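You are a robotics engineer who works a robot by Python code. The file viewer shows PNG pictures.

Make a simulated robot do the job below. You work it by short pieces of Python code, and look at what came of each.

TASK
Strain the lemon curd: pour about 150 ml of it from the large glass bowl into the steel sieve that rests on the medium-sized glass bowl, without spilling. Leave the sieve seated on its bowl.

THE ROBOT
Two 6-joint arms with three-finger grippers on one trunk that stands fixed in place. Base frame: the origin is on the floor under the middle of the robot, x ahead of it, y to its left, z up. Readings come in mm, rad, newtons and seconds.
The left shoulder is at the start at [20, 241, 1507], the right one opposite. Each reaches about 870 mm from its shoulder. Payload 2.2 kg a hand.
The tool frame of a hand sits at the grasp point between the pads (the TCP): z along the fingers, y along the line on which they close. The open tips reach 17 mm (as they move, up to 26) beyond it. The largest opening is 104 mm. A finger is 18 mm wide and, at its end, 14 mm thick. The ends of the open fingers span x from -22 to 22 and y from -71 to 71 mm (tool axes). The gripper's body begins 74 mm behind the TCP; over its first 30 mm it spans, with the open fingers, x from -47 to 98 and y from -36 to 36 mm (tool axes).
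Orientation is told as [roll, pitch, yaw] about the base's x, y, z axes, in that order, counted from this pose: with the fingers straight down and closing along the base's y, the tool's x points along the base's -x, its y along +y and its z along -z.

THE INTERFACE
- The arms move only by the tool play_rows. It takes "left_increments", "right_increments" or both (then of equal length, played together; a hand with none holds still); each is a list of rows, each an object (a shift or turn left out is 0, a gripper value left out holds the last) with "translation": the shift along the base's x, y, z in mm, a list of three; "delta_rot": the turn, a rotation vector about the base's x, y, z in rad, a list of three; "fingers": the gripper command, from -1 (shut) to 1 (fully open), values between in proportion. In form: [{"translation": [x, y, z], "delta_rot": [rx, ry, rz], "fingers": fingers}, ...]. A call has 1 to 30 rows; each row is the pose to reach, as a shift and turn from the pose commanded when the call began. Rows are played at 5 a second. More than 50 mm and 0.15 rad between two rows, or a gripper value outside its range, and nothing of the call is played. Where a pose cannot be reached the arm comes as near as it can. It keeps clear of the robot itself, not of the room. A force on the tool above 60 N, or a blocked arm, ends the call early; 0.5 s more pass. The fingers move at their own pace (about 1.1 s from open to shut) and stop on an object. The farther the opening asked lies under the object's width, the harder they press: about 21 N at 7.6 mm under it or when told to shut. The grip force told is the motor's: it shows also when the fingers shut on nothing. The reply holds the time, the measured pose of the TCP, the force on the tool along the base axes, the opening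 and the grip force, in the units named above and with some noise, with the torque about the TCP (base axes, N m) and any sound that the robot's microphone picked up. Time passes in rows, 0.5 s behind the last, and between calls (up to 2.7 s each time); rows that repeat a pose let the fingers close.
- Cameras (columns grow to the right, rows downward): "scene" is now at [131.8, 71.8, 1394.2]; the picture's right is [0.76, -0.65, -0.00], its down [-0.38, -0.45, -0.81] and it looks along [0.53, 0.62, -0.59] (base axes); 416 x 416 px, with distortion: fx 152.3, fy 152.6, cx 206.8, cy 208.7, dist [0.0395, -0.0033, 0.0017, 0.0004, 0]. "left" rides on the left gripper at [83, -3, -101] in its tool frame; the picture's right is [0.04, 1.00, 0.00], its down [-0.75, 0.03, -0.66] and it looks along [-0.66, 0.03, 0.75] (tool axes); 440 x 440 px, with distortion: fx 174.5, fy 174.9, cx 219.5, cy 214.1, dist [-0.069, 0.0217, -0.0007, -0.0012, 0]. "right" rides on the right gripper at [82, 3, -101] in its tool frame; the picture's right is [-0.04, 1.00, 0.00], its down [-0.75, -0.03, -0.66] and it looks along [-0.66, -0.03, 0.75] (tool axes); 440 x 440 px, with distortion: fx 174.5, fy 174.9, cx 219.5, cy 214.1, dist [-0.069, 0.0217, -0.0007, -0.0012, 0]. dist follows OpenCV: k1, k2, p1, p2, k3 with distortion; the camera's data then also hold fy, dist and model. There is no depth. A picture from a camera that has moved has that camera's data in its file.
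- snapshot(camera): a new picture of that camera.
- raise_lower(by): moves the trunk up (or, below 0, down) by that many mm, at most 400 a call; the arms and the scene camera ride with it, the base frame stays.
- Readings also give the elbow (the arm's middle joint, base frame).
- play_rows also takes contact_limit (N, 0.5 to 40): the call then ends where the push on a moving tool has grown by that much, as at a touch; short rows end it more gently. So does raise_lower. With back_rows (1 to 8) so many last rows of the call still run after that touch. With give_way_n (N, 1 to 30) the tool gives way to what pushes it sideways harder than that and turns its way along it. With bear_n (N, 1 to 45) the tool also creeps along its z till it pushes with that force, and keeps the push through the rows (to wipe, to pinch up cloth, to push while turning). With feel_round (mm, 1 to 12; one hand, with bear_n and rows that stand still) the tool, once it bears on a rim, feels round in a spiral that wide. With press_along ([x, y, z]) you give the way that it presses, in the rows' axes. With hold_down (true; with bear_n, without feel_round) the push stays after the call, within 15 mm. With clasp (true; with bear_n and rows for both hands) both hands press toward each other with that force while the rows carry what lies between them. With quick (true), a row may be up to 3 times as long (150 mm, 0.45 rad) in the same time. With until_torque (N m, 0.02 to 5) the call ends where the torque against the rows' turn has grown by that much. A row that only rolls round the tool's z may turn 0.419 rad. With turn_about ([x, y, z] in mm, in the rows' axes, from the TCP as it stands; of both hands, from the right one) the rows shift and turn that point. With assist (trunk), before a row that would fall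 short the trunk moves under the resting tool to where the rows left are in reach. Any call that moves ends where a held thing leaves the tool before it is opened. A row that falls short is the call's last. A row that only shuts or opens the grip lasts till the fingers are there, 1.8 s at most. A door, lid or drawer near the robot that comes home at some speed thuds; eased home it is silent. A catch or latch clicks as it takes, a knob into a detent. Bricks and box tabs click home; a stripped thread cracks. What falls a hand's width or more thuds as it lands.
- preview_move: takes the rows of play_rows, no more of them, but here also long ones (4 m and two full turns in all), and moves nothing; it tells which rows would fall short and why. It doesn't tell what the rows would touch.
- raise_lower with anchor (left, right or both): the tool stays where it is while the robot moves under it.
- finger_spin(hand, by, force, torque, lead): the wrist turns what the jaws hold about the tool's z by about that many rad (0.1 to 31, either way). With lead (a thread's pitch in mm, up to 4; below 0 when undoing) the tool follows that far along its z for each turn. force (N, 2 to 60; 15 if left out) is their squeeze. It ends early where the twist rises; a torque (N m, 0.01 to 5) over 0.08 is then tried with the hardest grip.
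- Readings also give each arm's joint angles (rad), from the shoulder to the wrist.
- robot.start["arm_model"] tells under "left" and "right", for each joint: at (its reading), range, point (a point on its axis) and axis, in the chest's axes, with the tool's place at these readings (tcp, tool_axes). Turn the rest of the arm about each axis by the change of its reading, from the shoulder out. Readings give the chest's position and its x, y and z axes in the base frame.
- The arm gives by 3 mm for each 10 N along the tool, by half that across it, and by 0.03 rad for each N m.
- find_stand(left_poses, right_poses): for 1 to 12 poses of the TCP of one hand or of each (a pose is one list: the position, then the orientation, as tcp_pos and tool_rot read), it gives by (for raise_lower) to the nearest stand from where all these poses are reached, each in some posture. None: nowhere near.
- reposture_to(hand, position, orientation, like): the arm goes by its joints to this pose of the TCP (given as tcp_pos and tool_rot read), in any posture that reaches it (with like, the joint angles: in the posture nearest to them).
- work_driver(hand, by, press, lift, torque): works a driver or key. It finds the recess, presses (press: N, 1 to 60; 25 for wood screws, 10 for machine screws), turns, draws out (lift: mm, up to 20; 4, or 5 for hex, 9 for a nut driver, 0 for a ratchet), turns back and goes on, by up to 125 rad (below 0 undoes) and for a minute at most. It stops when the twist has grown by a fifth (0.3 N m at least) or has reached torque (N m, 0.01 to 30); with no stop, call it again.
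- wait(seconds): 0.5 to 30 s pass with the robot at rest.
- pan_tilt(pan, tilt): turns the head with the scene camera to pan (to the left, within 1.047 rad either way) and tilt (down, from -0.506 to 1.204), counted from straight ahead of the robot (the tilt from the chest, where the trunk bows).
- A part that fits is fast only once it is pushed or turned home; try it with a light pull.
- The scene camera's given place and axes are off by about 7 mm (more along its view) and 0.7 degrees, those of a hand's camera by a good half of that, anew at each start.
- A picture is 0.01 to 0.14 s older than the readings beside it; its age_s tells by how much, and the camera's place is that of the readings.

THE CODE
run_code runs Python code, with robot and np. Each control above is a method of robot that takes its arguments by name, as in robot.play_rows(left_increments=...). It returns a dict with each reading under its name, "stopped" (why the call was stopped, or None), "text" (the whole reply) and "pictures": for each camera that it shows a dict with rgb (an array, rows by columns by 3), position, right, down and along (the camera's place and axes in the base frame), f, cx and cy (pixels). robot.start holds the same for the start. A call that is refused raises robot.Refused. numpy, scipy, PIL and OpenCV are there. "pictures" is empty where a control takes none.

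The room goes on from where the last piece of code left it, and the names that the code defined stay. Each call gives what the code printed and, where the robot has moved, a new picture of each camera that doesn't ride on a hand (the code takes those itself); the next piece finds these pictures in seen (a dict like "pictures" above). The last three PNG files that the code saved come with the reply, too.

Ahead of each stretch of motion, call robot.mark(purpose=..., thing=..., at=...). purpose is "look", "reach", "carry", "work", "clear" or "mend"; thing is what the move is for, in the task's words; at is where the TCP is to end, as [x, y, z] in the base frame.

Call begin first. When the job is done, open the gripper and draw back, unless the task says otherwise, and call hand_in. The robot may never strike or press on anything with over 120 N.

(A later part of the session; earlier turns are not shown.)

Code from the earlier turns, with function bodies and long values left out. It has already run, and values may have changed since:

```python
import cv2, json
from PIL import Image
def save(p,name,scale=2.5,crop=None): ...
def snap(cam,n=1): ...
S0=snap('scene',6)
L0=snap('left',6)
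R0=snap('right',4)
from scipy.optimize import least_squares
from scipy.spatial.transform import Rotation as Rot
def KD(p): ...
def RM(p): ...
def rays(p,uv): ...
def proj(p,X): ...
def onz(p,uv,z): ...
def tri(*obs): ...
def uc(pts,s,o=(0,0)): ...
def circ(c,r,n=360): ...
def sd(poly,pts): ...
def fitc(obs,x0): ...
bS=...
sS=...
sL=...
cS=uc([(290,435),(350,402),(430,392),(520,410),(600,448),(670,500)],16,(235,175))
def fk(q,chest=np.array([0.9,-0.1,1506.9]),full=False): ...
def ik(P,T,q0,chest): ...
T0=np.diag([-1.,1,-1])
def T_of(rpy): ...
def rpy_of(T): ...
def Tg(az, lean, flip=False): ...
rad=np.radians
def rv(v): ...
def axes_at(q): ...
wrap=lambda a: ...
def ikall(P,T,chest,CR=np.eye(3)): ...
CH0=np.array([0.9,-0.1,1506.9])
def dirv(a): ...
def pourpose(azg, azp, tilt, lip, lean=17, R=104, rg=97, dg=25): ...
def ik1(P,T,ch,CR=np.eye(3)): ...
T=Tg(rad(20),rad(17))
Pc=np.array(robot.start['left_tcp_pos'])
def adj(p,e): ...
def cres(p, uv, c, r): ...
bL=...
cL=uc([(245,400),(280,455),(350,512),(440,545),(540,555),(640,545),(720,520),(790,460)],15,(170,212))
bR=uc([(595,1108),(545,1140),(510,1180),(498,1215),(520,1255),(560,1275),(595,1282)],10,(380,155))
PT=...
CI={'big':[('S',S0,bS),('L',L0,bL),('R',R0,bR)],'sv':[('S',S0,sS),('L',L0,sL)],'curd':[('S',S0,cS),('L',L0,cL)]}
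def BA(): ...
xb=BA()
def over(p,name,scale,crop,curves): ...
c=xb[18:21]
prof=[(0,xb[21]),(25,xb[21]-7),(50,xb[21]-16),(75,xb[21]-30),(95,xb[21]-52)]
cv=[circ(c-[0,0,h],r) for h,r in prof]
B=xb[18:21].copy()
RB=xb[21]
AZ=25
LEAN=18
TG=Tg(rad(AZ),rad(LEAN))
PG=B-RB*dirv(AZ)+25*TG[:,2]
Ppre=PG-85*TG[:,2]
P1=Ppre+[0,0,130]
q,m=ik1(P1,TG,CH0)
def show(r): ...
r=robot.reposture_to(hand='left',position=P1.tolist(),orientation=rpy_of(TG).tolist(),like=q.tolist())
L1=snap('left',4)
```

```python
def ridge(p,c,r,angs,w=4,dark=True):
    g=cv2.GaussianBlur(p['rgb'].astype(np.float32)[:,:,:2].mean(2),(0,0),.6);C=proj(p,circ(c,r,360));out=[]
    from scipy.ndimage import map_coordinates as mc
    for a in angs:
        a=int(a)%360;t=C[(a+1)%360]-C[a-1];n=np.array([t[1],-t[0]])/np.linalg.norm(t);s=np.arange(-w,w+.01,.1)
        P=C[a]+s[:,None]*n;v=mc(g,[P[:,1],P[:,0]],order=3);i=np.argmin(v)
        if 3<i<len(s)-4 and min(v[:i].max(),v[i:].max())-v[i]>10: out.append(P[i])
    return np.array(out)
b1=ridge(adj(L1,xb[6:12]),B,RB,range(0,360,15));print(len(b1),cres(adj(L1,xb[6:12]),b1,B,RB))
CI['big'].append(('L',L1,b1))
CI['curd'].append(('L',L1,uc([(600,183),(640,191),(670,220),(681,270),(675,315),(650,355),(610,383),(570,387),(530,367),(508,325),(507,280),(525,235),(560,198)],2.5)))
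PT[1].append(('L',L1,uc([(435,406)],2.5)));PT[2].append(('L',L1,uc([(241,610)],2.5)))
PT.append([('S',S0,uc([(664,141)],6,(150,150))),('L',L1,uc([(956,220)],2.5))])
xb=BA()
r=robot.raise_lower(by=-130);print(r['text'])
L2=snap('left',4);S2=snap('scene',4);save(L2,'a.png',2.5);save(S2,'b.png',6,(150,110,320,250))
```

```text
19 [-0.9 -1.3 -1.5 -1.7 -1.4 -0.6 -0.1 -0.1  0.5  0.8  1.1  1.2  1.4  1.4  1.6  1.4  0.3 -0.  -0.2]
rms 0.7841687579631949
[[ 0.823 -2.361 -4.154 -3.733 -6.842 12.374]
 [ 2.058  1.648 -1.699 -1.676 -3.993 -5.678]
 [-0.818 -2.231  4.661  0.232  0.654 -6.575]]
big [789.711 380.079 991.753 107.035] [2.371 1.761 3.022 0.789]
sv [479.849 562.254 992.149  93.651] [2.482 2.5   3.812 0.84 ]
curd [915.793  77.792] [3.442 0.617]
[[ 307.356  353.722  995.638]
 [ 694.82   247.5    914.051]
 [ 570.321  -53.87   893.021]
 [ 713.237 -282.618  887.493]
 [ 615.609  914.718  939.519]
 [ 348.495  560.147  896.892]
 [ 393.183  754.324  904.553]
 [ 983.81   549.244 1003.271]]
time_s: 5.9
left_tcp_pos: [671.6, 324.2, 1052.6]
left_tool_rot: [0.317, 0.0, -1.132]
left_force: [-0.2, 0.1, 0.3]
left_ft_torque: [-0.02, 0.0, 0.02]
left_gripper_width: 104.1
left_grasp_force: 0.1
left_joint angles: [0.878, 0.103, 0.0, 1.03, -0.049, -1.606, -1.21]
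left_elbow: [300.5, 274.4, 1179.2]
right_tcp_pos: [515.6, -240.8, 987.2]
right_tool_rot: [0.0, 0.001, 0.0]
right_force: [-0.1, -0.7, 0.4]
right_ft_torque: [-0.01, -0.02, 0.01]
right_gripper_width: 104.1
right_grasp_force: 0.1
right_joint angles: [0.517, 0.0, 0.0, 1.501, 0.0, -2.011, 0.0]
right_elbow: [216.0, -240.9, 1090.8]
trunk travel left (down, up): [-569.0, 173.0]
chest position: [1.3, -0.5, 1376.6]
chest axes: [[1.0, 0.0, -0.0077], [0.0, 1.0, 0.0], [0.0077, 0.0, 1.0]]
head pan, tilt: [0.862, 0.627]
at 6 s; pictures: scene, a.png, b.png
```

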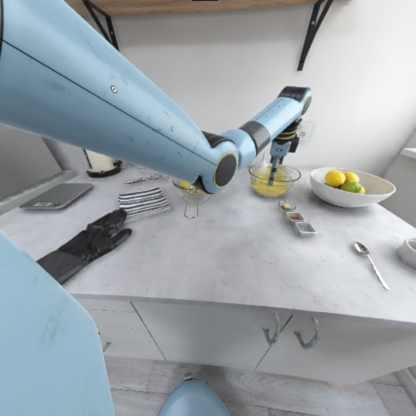

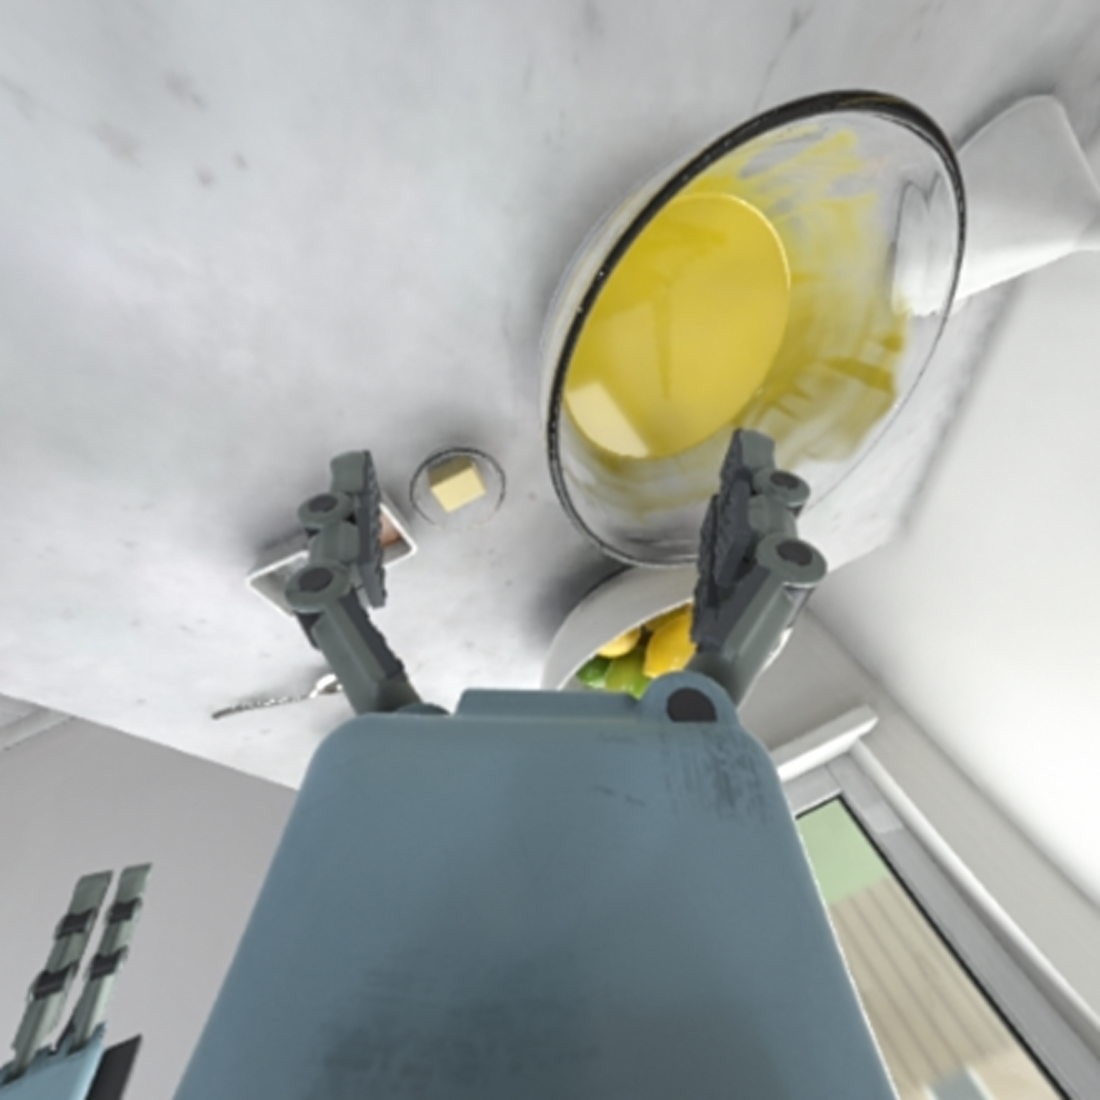

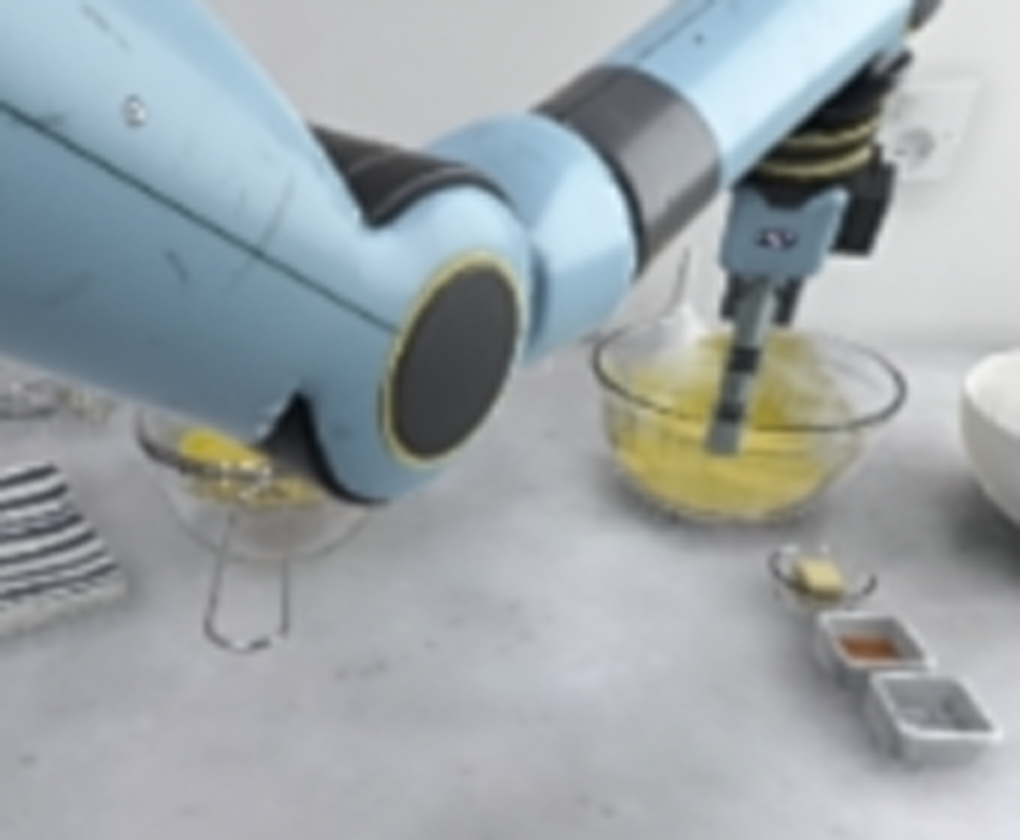

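```python
b2=ridge(adj(L2,xb[6:12]),xb[18:21],xb[21],list(range(0,285,12))+[330,340,350],w=4.5);print(len(b2),cres(adj(L2,xb[6:12]),b2,xb[18:21],xb[21]))
CI['big'].append(('L',L2,b2))
b3=ridge(adj(S2,xb[:6]),xb[18:21],xb[21],list(range(100,180,15))+list(range(220,330,15)),w=2.5);print(cres(adj(S2,xb[:6]),b3,xb[18:21],xb[21]))
CI['big'].append(('S',S2,b3))
CI['curd'].append(('L',L2,uc([(690,197),(725,193),(760,211),(783,250),(790,295),(780,345),(760,385),(700,438),(660,455),(620,455),(585,434)],2.5)))
PT[1].append(('L',L2,uc([(459,490)],2.5)));PT[2].append(('L',L2,uc([(212,716)],2.5)))
PT[0].append(('S',S2,uc([(243,648)],6,(150,110))))
PT.append([('L',L1,uc([(262,174)],2.5)),('L',L2,uc([(206,179)],2.5)),('L',L0,uc([(256,338)],7,(160,130)))])
PT.append([('L',L1,uc([(286,164)],2.5)),('L',L2,uc([(240,161)],2.5)),('L',L0,uc([(304,354)],7,(160,130)))])
xb=BA()
c=xb[18:21]
prof=[(0,xb[21]),(25,xb[21]-5),(50,xb[21]-12),(75,xb[21]-24),(95,xb[21]-45)]
over(adj(L2,xb[6:12]),'a.png',5.5,(205,25,400,235),[circ(c-[0,0,h],r_) for h,r_ in prof])
Pn=np.array(r['left_tcp_pos']);Tn=T_of(r['left_tool_rot'])
p=adj(L2,xb[6:12]);o=Tn.T@(p['position']-Pn)
for nm,uv,x in (('tip pad',(364,452),9),('pad mid',(355,510),9),('pad top',(358,570),9),('j3',(323,505),13),('j2',(315,580),13),('r tip',(739,430),22),('r pad top',(742,550),22),('r j2',(793,552),26),('r j1',(691,705),30)):
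    d=Tn.T@rays(p,uc([uv],2.5))[0];print(nm,(o+d*(x-o[0])/d[0]).round(1))
save(L2,'b.png',5,(105,160,340,300))
print(robot.snapshot(camera='left').keys())
```

```text
20 [-0.4 -0.3  0.2  0.6  0.8  0.9  1.7  2.4  1.1  0.7 -0.1  0.1 -0.1 -0.4 -0.7 -1.   0.1 -0.2 -0.5 -0.4]
[ 0.101 -0.199  0.101 -0.099  0.101  0.2    0.4    0.001 -0.099  0.201  0.201  0.101 -0.299]
rms 0.9300097469071178
[[  0.225  -1.851  -5.655  -4.325  -8.784  10.023]
 [  3.963  -0.481  -3.492  -3.297  -4.664 -10.267]
 [ -0.431  -1.756   4.925  -0.157   0.806  -8.181]]
big [790.303 382.403 990.893 107.411] [1.426 1.068 2.542 0.303]
sv [477.933 563.708 990.98   93.924] [2.247 1.448 3.242 0.653]
curd [913.747  77.92 ] [2.607 0.259]
[[ 305.741  354.039  995.985]
 [ 695.462  248.238  913.942]
 [ 570.359  -54.007  893.575]
 [ 713.081 -281.991  889.396]
 [ 611.784  915.594  938.847]
 [ 346.237  560.769  895.717]
 [ 390.101  754.706  903.844]
 [ 983.96   552.675 1001.906]
 [ 546.145  350.658  872.801]
 [ 557.271  363.333  867.42 ]]
tip pad [  9.  -59.3  23.7]
pad mid [  9.  -51.4  -7.4]
pad top [  9.  -42.8 -30.3]
j3 [ 13.  -58.  -10.8]
j2 [ 13.  -49.  -37.7]
r tip [22.  64.1 26. ]
r pad top [ 22.   45.7 -32.2]
r j2 [ 26.   54.  -36.7]
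r j1 [ 30.   22.3 -73.3]
dict_keys(['stopped', 'text', 'taken', 'pictures'])
at 6 s; pictures: a.png, b.png
```

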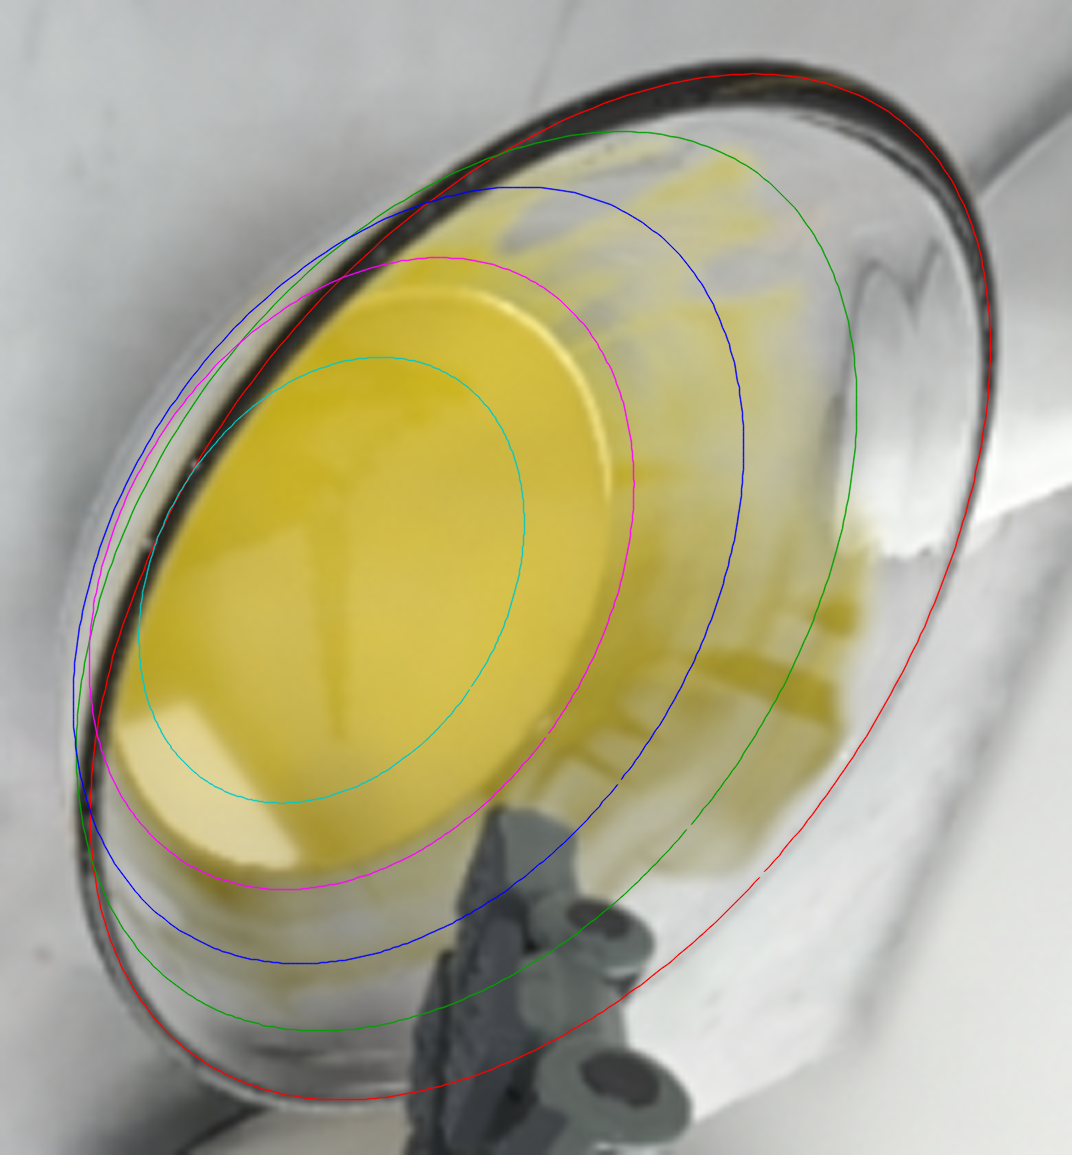

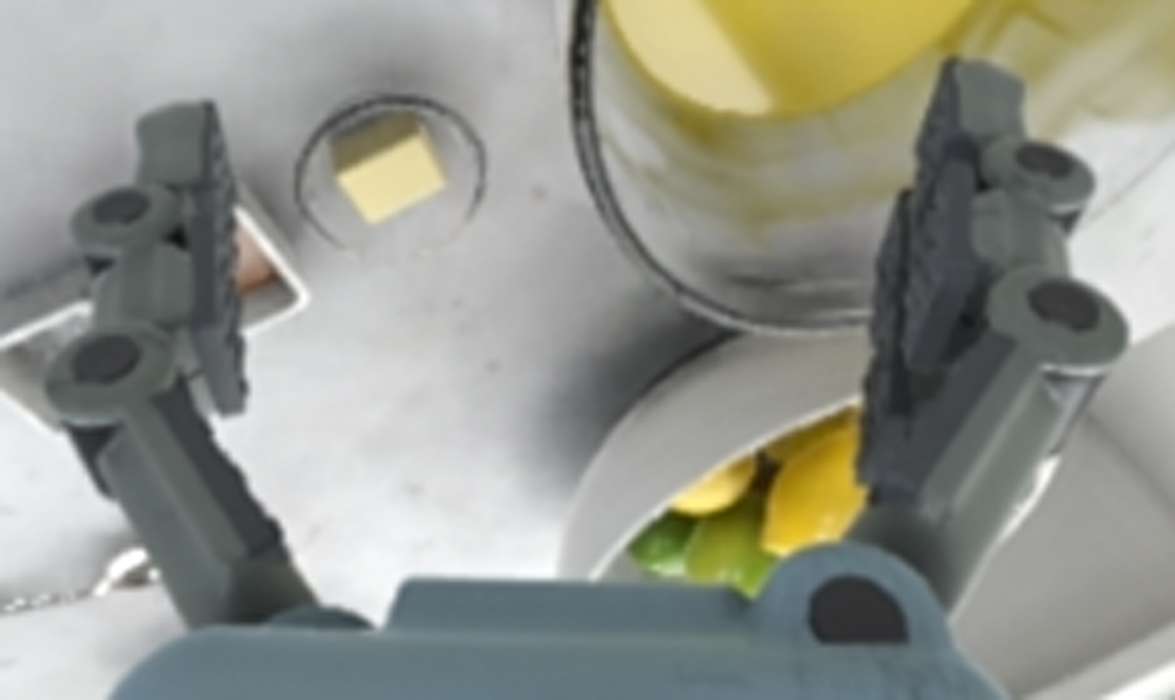

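```python
PT=PT[:-2];xb=BA()
B=xb[18:21].copy();RB=xb[21];SV=xb[22:25].copy()
CH=np.array(r['chest position']);CR=np.array(r['chest axes']).T
print(ik1(Pn,Tn,CH,CR),r['left_joint angles'])
Pc=Ppre.copy();Tc=TG.copy()   # commanded pose
LOG=[r]
def rows_of(poses,fing=None):
    out=[]
    for i,(P,T) in enumerate(poses):
        d=dict(translation=(P-Pc).tolist(),delta_rot=Rot.from_matrix(T@Tc.T).as_rotvec().tolist())
        if fing is not None: d['fingers']=float(fing[i] if np.ndim(fing) else fing)
        out.append(d)
    return out
def play(poses,fing=None,quiet=False,**kw):
    global Pc,Tc,r
    r=robot.play_rows(left_increments=rows_of(poses,fing),**kw);LOG.append(r)
    if r['stopped']: Pc=np.array(r['left_tcp_pos']);Tc=T_of(r['left_tool_rot']);print('STOPPED',r['stopped'])
    else: Pc,Tc=poses[-1][0].copy(),poses[-1][1].copy()
    if not quiet: show(r);print('err',np.array(r['left_tcp_pos'])-Pc,Rot.from_matrix(T_of(r['left_tool_rot'])@Tc.T).as_rotvec())
    return r
ease=lambda s:s*s*(3-2*s)
def line(P,T,n,P0=None,Ta=None):
    P0=Pc if P0 is None else P0;Ta=Tc if Ta is None else Ta
    w=Rot.from_matrix(T@Ta.T).as_rotvec()
    return [(P0+(P-P0)*ease(i/n),rv(w*ease(i/n))@Ta) for i in range(1,n+1)]
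AZ=20;LEAN=17
TG=Tg(rad(AZ),rad(LEAN));PG=B-(RB+1)*dirv(AZ)+25*TG[:,2];print(PG,ik1(PG,TG,CH,CR))
ps=line(PG,TG,8);pv=robot.preview_move(left_increments=rows_of(ps));print(pv['text'])
if 'short' not in pv['text']:
    robot.mark(purpose='reach',thing='large glass bowl',at=PG.tolist())
    play(ps,-0.27)
    L3=snap('left',3);save(L3,'a.png',2.5);save(L3,'b.png',7,(160,140,300,300));print(r['pictures'].keys())
```

```text
rms 0.8633607309751192
[[ 0.337 -1.714 -5.76  -3.954 -8.52  10.077]
 [ 4.019 -0.156 -3.367 -3.366 -4.165 -9.859]
 [-0.597 -1.617  5.039 -0.282  0.635 -7.837]]
big [790.722 382.201 990.991 107.485] [1.433 1.077 2.543 0.306]
sv [478.667 564.278 990.52   94.092] [2.255 1.462 3.247 0.655]
curd [913.885  77.945] [2.609 0.259]
[[ 306.147  354.273  995.599]
 [ 695.842  248.043  913.998]
 [ 570.705  -54.154  893.496]
 [ 713.985 -282.352  888.584]
 [ 613.171  917.37   938.03 ]
 [ 346.763  561.393  895.07 ]
 [ 390.77   755.819  903.122]
 [ 984.707  552.638 1001.997]]
(array([ 0.883,  0.104,  0.   ,  1.019, -0.046, -1.601, -1.21 ]), np.float64(0.4066281832363139)) [0.878, 0.103, 0.0, 1.03, -0.049, -1.606, -1.21]
[695.648 347.597 967.084] (array([ 1.025,  0.135,  0.   ,  0.473, -0.   , -1.207, -1.326]), np.float64(0.4381327144220818))
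every row is in reach
{'stopped': None, 'time_s': 8.0, 'left_tcp_pos': [696.2, 346.5, 967.4], 'left_tool_rot': [0.293, 0.002, -1.218], 'left_force': [-0.1, 0.0, -0.3], 'left_ft_torque': [0.0, 0.01, 0.01], 'left_gripper_width': 38.4, 'left_grasp_force': 0.1, 'left_joint angles': [1.016, 0.133, 0.0, 0.492, -0.003, -1.222, -1.321], 'left_elbow': [323.7, 285.5, 1222.5], "left joints allow a turn about the tool's z of": [1.571, -4.189], 'chest position': [1.6, -0.5, 1376.5]}
err [ 0.552 -1.097  0.316] [0.001 0.004 0.004]
dict_keys([])
at 8 s; pictures: scene, a.png, b.png
```

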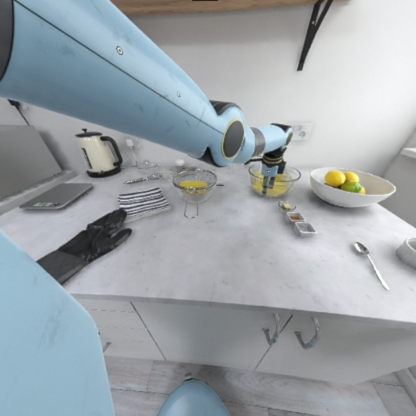

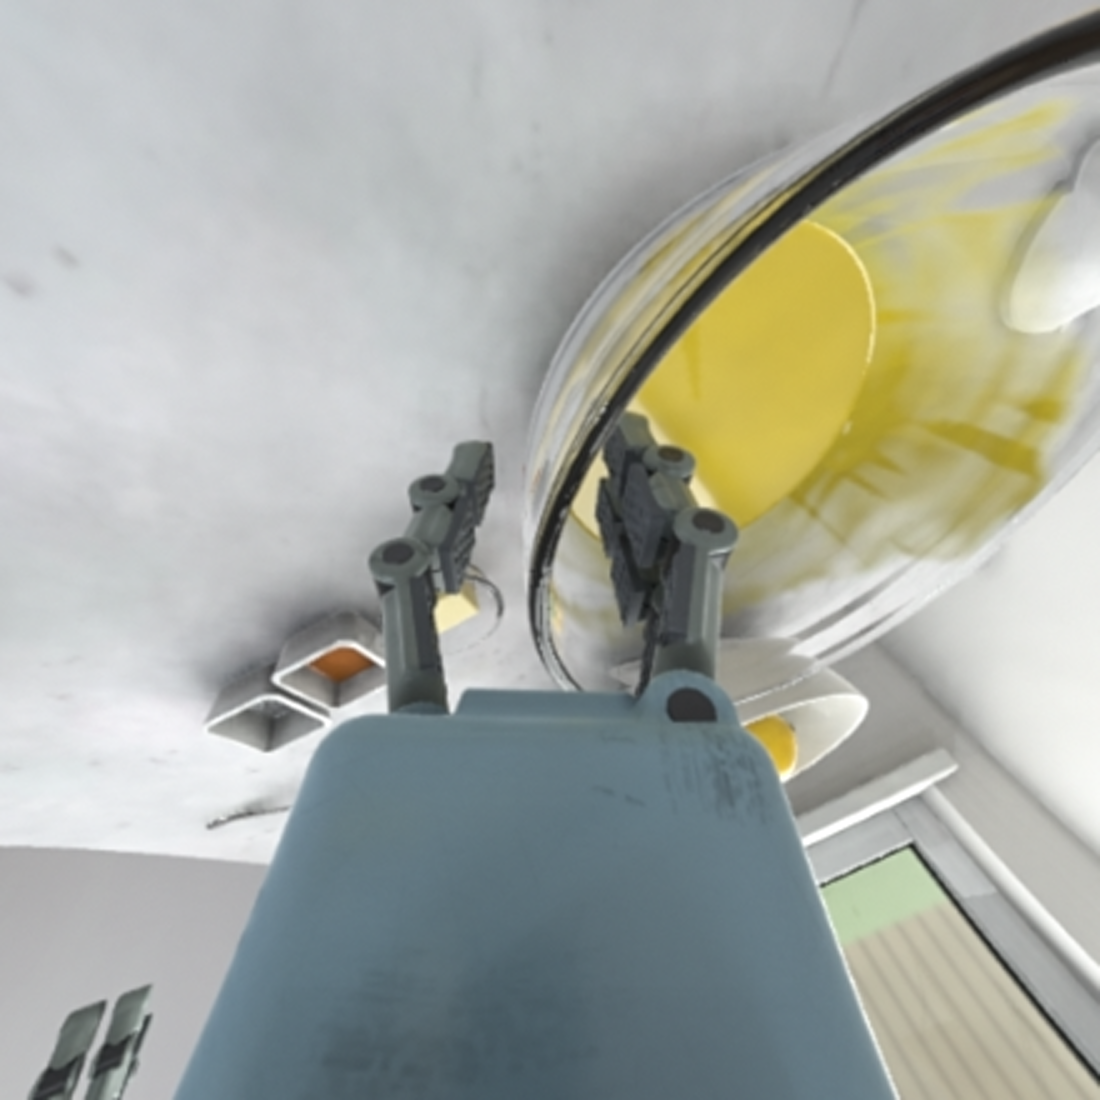

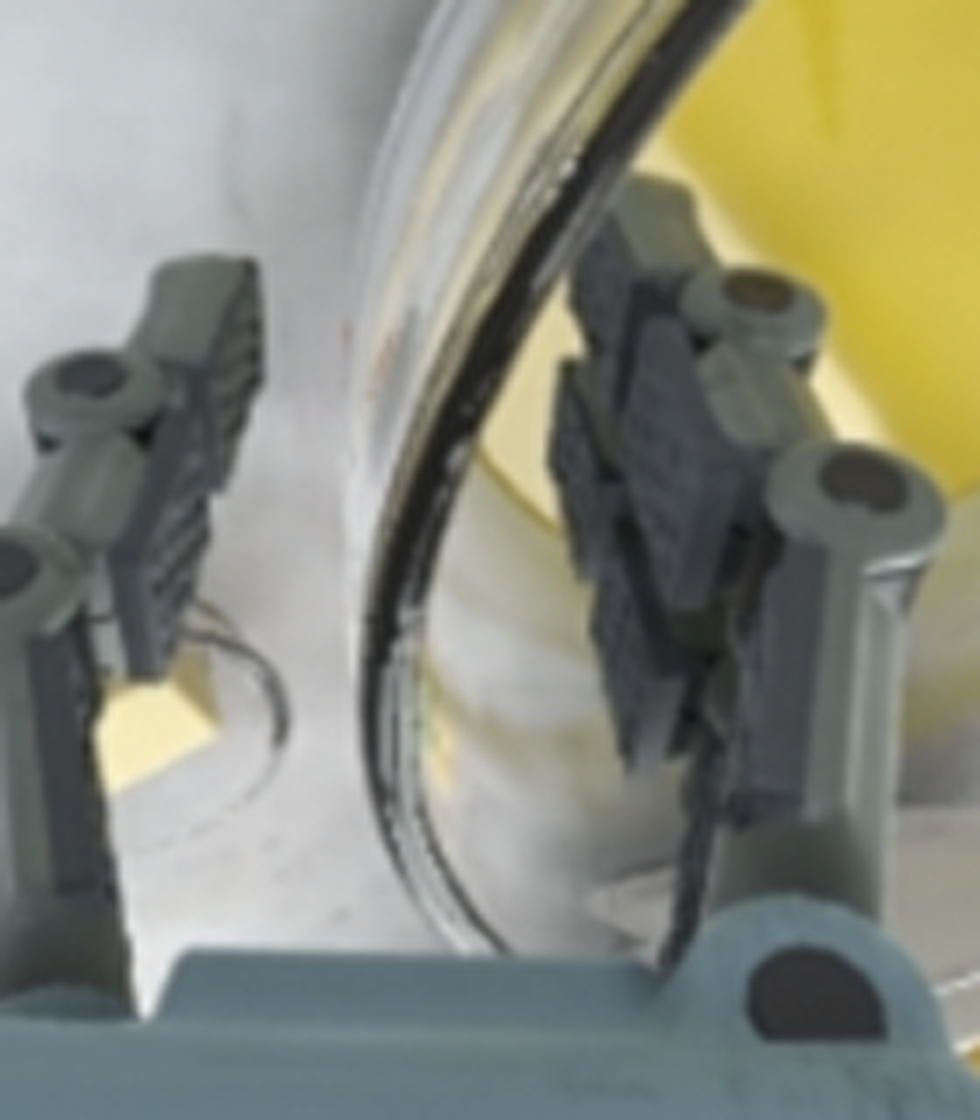

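```python
S3=snap('scene',4)
Pn=np.array(r['left_tcp_pos']);Tn=T_of(r['left_tool_rot'])
for e in (np.zeros(6),xb[6:12]):
  p=adj(L3,e);o=Tn.T@(p['position']-Pn);print('cam',o)
  def ft(uv,x):
    d=Tn.T@rays(p,uv)[0];return (o+d*(x-o[0])/d[0]).round(1)
  for nm,uv,x in (('tip',(258,260),9),('tip far',(263,380),-9),('mid',(215,372),9),('top',(138,555),9),('top far',(165,680),-9),('j3',(92,377),13),('j2',(-5,570),13),('r tip far',(562,360),-22),('r mid',(645,318),22),('r top',(730,480),22),('r top far',(630,772),-22),('r j3',(760,292),26),('r j2',(862,482),26),('r j1',(815,995),30)):
    print('38',nm,ft(uc([uv],7,(160,140)),x))
  for nm,uv,x in (('tip',(213,103),9),('tip far',(235,180),-9),('top',(215,325),9),('top far',(243,410),-9),('j3',(120,207),13),('j2',(105,360),13),('r j3',(1047,160),26),('r j2',(1062,305),26)):
    print('104',nm,ft(uc([uv],5,(105,160)),x))
save(S3,'a.png',14,(162,155,232,225))
over(adj(L3,xb[6:12]),'b.png',4,(195,0,440,290),[circ(B-[0,0,h],r_) for h,r_ in prof])
```

```text
cam [  84.369   -4.254 -101.067]
38 tip [  9.  -21.2  34.5]
38 tip far [ -9.  -21.4  34.5]
38 mid [  9.  -23.4   9.6]
38 top [  9.  -26.7 -19.8]
38 top far [ -9.  -26.2 -18.8]
38 j3 [ 13.  -34.7   2.2]
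38 j2 [ 13.  -37.2 -26.5]
38 r tip far [-22.   22.7  61.5]
38 r mid [22.  20.5  2.3]
38 r top [ 22.   24.  -22.8]
38 r top far [-22.  23. -19.]
38 r j3 [26.  30.9  1.2]
38 r j2 [ 26.   32.8 -27.6]
38 r j1 [ 30.   17.  -72.3]
104 tip [  9.  -61.6  26.3]
104 tip far [ -9.  -62.7  29.7]
104 top [  9.  -45.  -25.8]
104 top far [ -9.  -45.9 -24. ]
104 j3 [ 13.  -62.5  -8. ]
104 j2 [ 13.  -53.3 -35.8]
104 r j3 [26.  58.6 -9.3]
104 r j2 [ 26.   48.5 -36.8]
cam [  86.847   -0.332 -103.514]
38 tip [  9.  -18.7  34.9]
38 tip far [ -9.  -18.7  34.3]
38 mid [  9.  -20.7   9.6]
38 top [  9.  -23.8 -20.6]
38 top far [ -9.  -23.1 -20. ]
38 j3 [ 13.  -32.3   2. ]
38 j2 [ 13.  -34.6 -27.4]
38 r tip far [-22.   26.1  62. ]
38 r mid [22.  24.6  3.4]
38 r top [ 22.   28.5 -22.3]
38 r top far [-22.   27.2 -19.8]
38 r j3 [26.  35.5  2.8]
38 r j2 [ 26.   37.8 -26.9]
38 r j1 [ 30.   21.9 -73.5]
104 tip [  9.  -59.8  25.9]
104 tip far [ -9.  -60.6  28.7]
104 top [  9.  -42.5 -26.9]
104 top far [ -9.  -43.2 -25.6]
104 j3 [ 13.  -60.7  -8.9]
104 j2 [ 13.  -51.1 -37.1]
104 r j3 [26.  64.5 -7.6]
104 r j2 [ 26.   54.4 -36.2]
at 8 s; pictures: a.png, b.png
```

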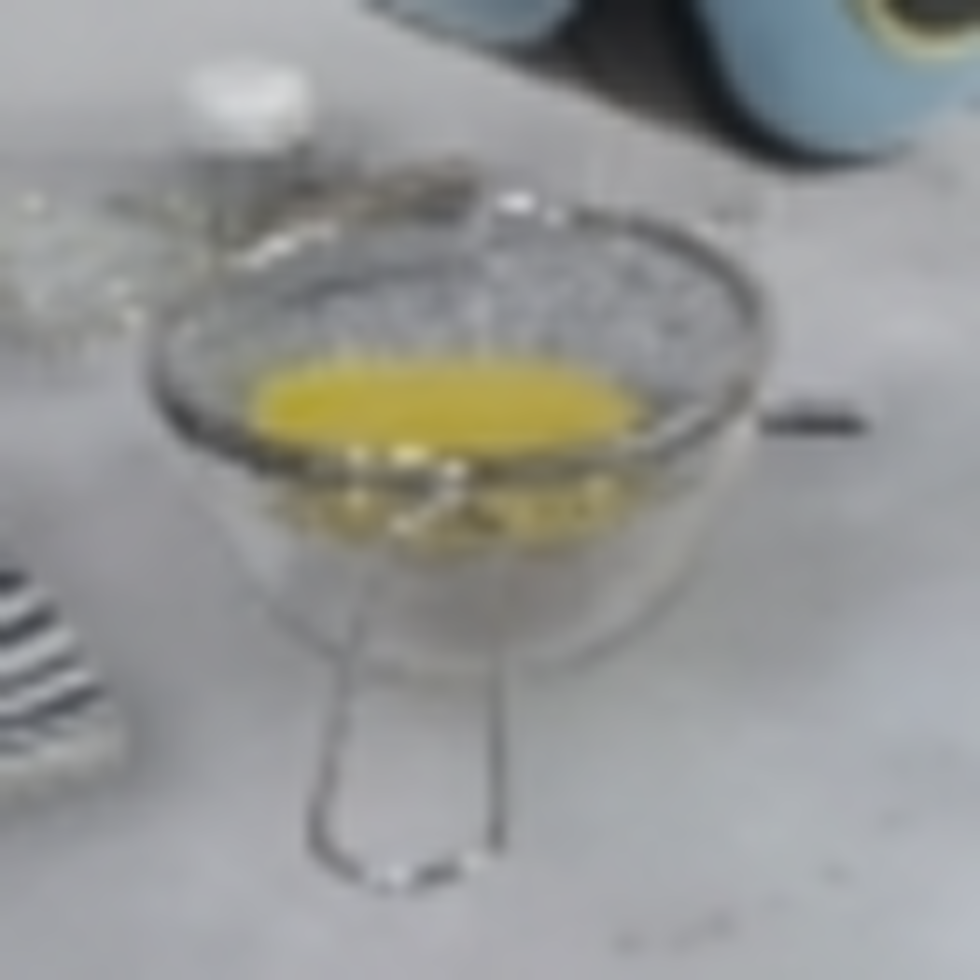

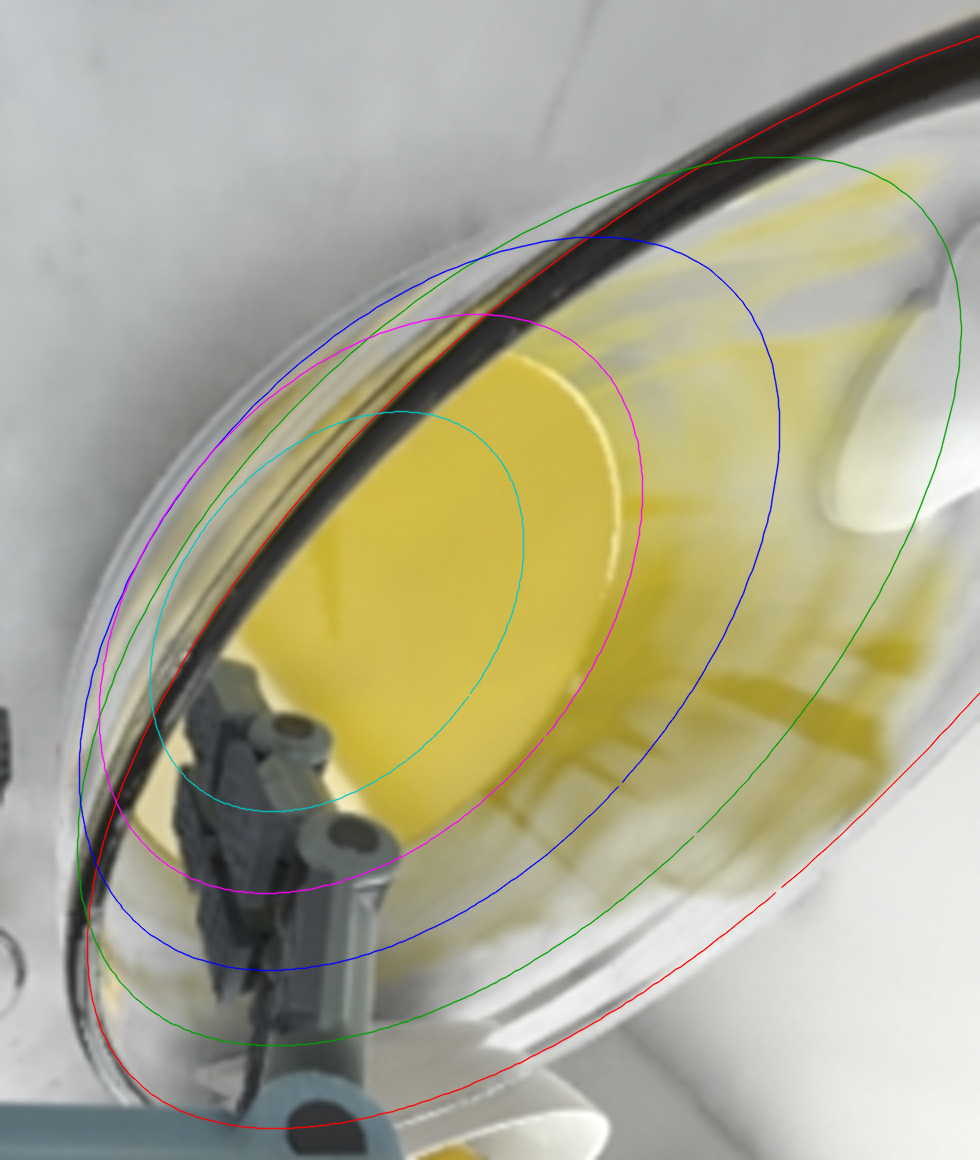

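```python
LEAN=29
tip=B-94.2*dirv(AZ)-[0,0,48.5]
TG=Tg(rad(AZ),rad(LEAN));PG=tip-26*TG[:,2];print(PG,ik1(PG,TG,CH,CR))
ps=line(PG,TG,5)+[(PG,TG)]*2
robot.mark(purpose='reach',thing='large glass bowl',at=PG.tolist())
play(ps,[-.32,-.4,-.5,-.6,-.7,-.82,-1]);print(r['text'])
L4=snap('left',3);r4=r;save(L4,'a.png',2.5);save(L4,'b.png',7,(160,140,300,300))
```

```text
[690.358 345.671 965.231] (array([ 0.764,  0.125,  0.   ,  0.909, -0.05 , -1.182, -1.278]), np.float64(0.5265175213765372))
{'stopped': None, 'time_s': 10.5, 'left_tcp_pos': [689.9, 345.3, 964.3], 'left_tool_rot': [0.484, 0.0, -1.221], 'left_force': [-1.1, -2.2, 0.1], 'left_mean force': [-0.72, -0.26, 0.27], 'left_ft_torque': [-0.17, 0.63, -0.04], 'left_gripper_width': 9.9, 'left_grasp_force': 17.3, 'left_joint angles': [0.771, 0.126, 0.0, 0.897, -0.044, -1.197, -1.281], 'left_elbow': [285.1, 287.5, 1153.1], "left joints allow a turn about the tool's z of": [1.745, -4.189], 'chest position': [1.5, -0.6, 1376.5]}
err [-0.458 -0.371 -0.931] [-0.008  0.021  0.001]
time_s: 10.5
left_tcp_pos: [689.9, 345.3, 964.3]
left_tool_rot: [0.484, 0.0, -1.221]
left_force: [-1.1, -2.2, 0.1]
left_mean force: [-0.72, -0.26, 0.27]
left_ft_torque: [-0.17, 0.63, -0.04]
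left_gripper_width: 9.9
left_grasp_force: 17.3
left_joint angles: [0.771, 0.126, 0.0, 0.897, -0.044, -1.197, -1.281]
left_elbow: [285.1, 287.5, 1153.1]
right_tcp_pos: [516.0, -241.7, 987.3]
right_tool_rot: [0.0, 0.001, 0.0]
right_force: [-0.1, -0.6, 0.5]
right_mean force: [-0.06, 0.21, -0.17]
right_ft_torque: [0.0, -0.01, 0.02]
right_gripper_width: 104.1
right_grasp_force: 0.1
right_joint angles: [0.517, 0.0, 0.0, 1.499, 0.0, -2.009, 0.0]
right_elbow: [216.0, -240.9, 1090.8]
left joints allow a turn about the tool's z of: [1.745, -4.189]
trunk travel left (down, up): [-569.0, 173.0]
chest position: [1.5, -0.6, 1376.5]
chest axes: [[1.0, -0.0001, -0.008], [0.0001, 1.0, 0.0], [0.008, 0.0, 1.0]]
head pan, tilt: [0.862, 0.627]
at 10 s; pictures: scene, a.png, b.png
```

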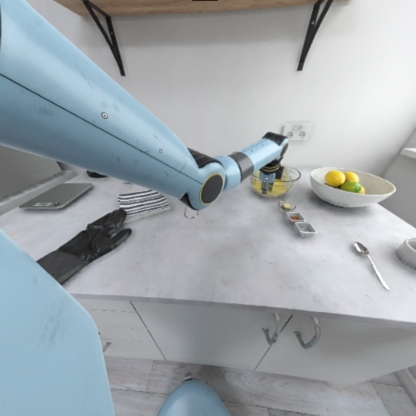

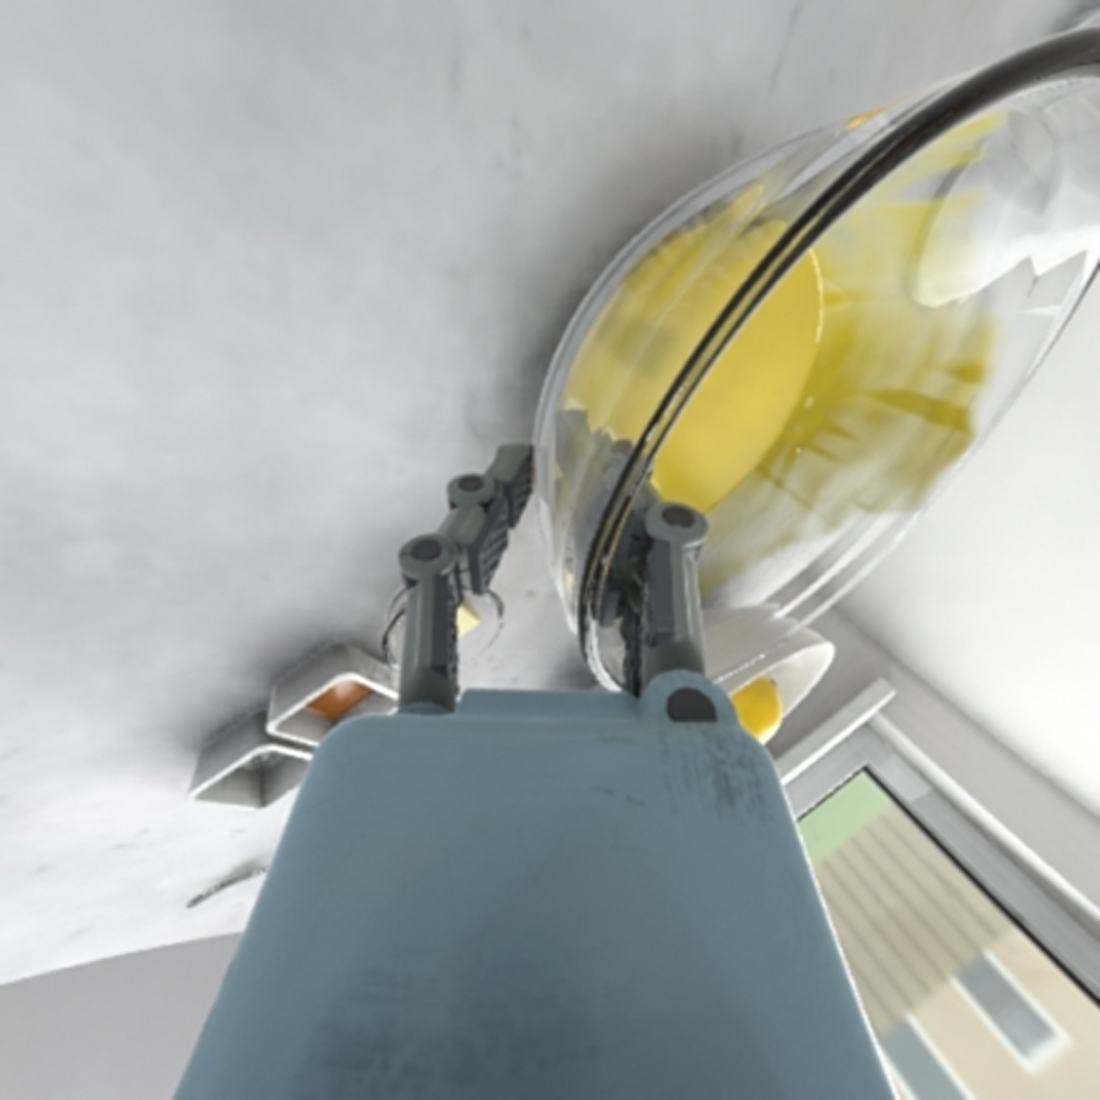

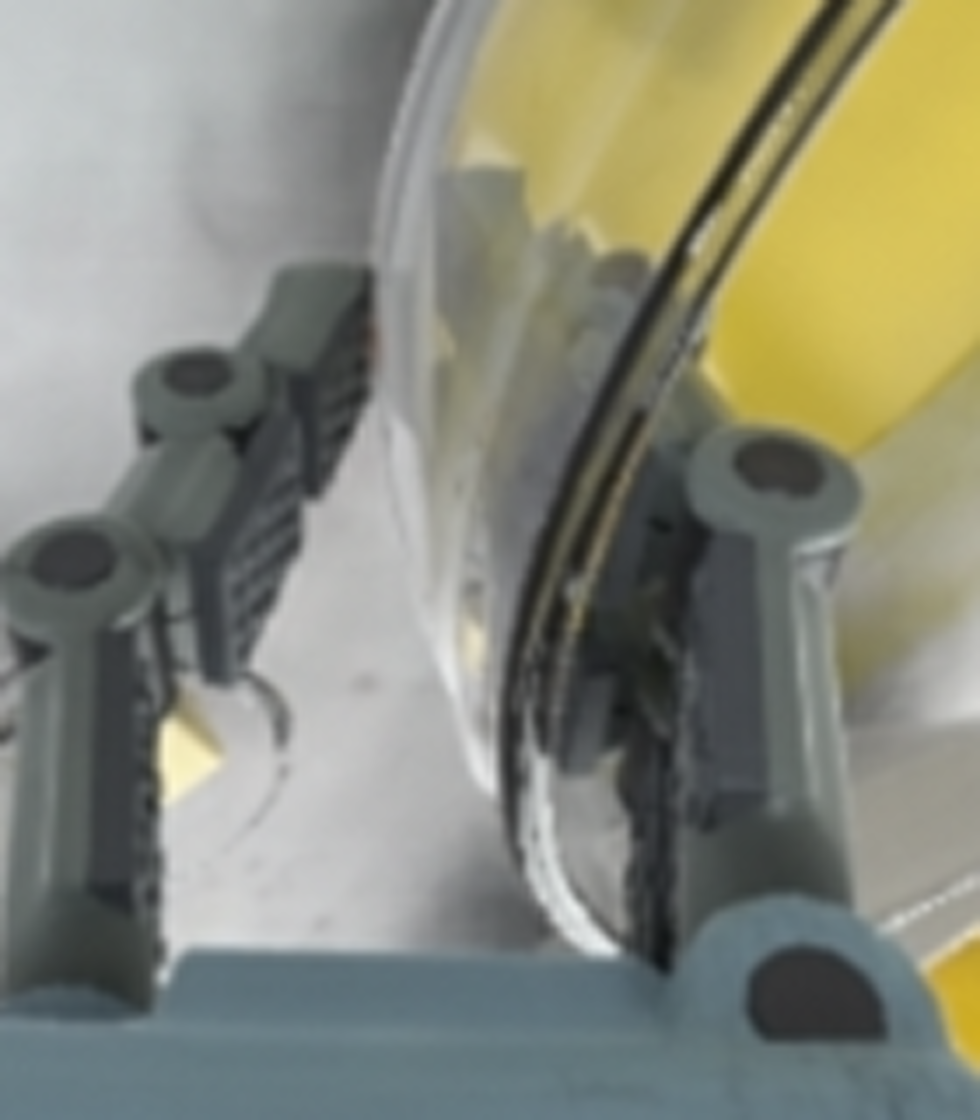

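```python
Pl=PG+[0,0,25]
robot.mark(purpose='carry',thing='large glass bowl',at=Pl.tolist())
play(line(Pl,TG,6)+[(Pl,TG)]*5)
L5=snap('left',3);S5=snap('scene',3);r5=r;save(L5,'a.png',2.5);save(S5,'b.png',10,(230,130,330,220))
```

```text
{'stopped': None, 'time_s': 13.0, 'left_tcp_pos': [690.3, 346.6, 987.4], 'left_tool_rot': [0.499, -0.001, -1.223], 'left_force': [0.8, 0.5, -11.4], 'left_mean force': [0.28, 0.08, -11.63], 'left_ft_torque': [-0.39, 1.16, 0.01], 'left_gripper_width': 10.3, 'left_grasp_force': 17.9, 'left_joint angles': [0.763, 0.129, 0.0, 0.991, -0.04, -1.269, -1.285], 'left_elbow': [277.5, 285.7, 1148.2], "left joints allow a turn about the tool's z of": [1.571, -4.189], 'chest position': [3.8, 1.4, 1377.1]}
err [-0.058  0.929 -2.831] [-0.003  0.006 -0.001]
at 13 s; pictures: scene, a.png, b.png
```

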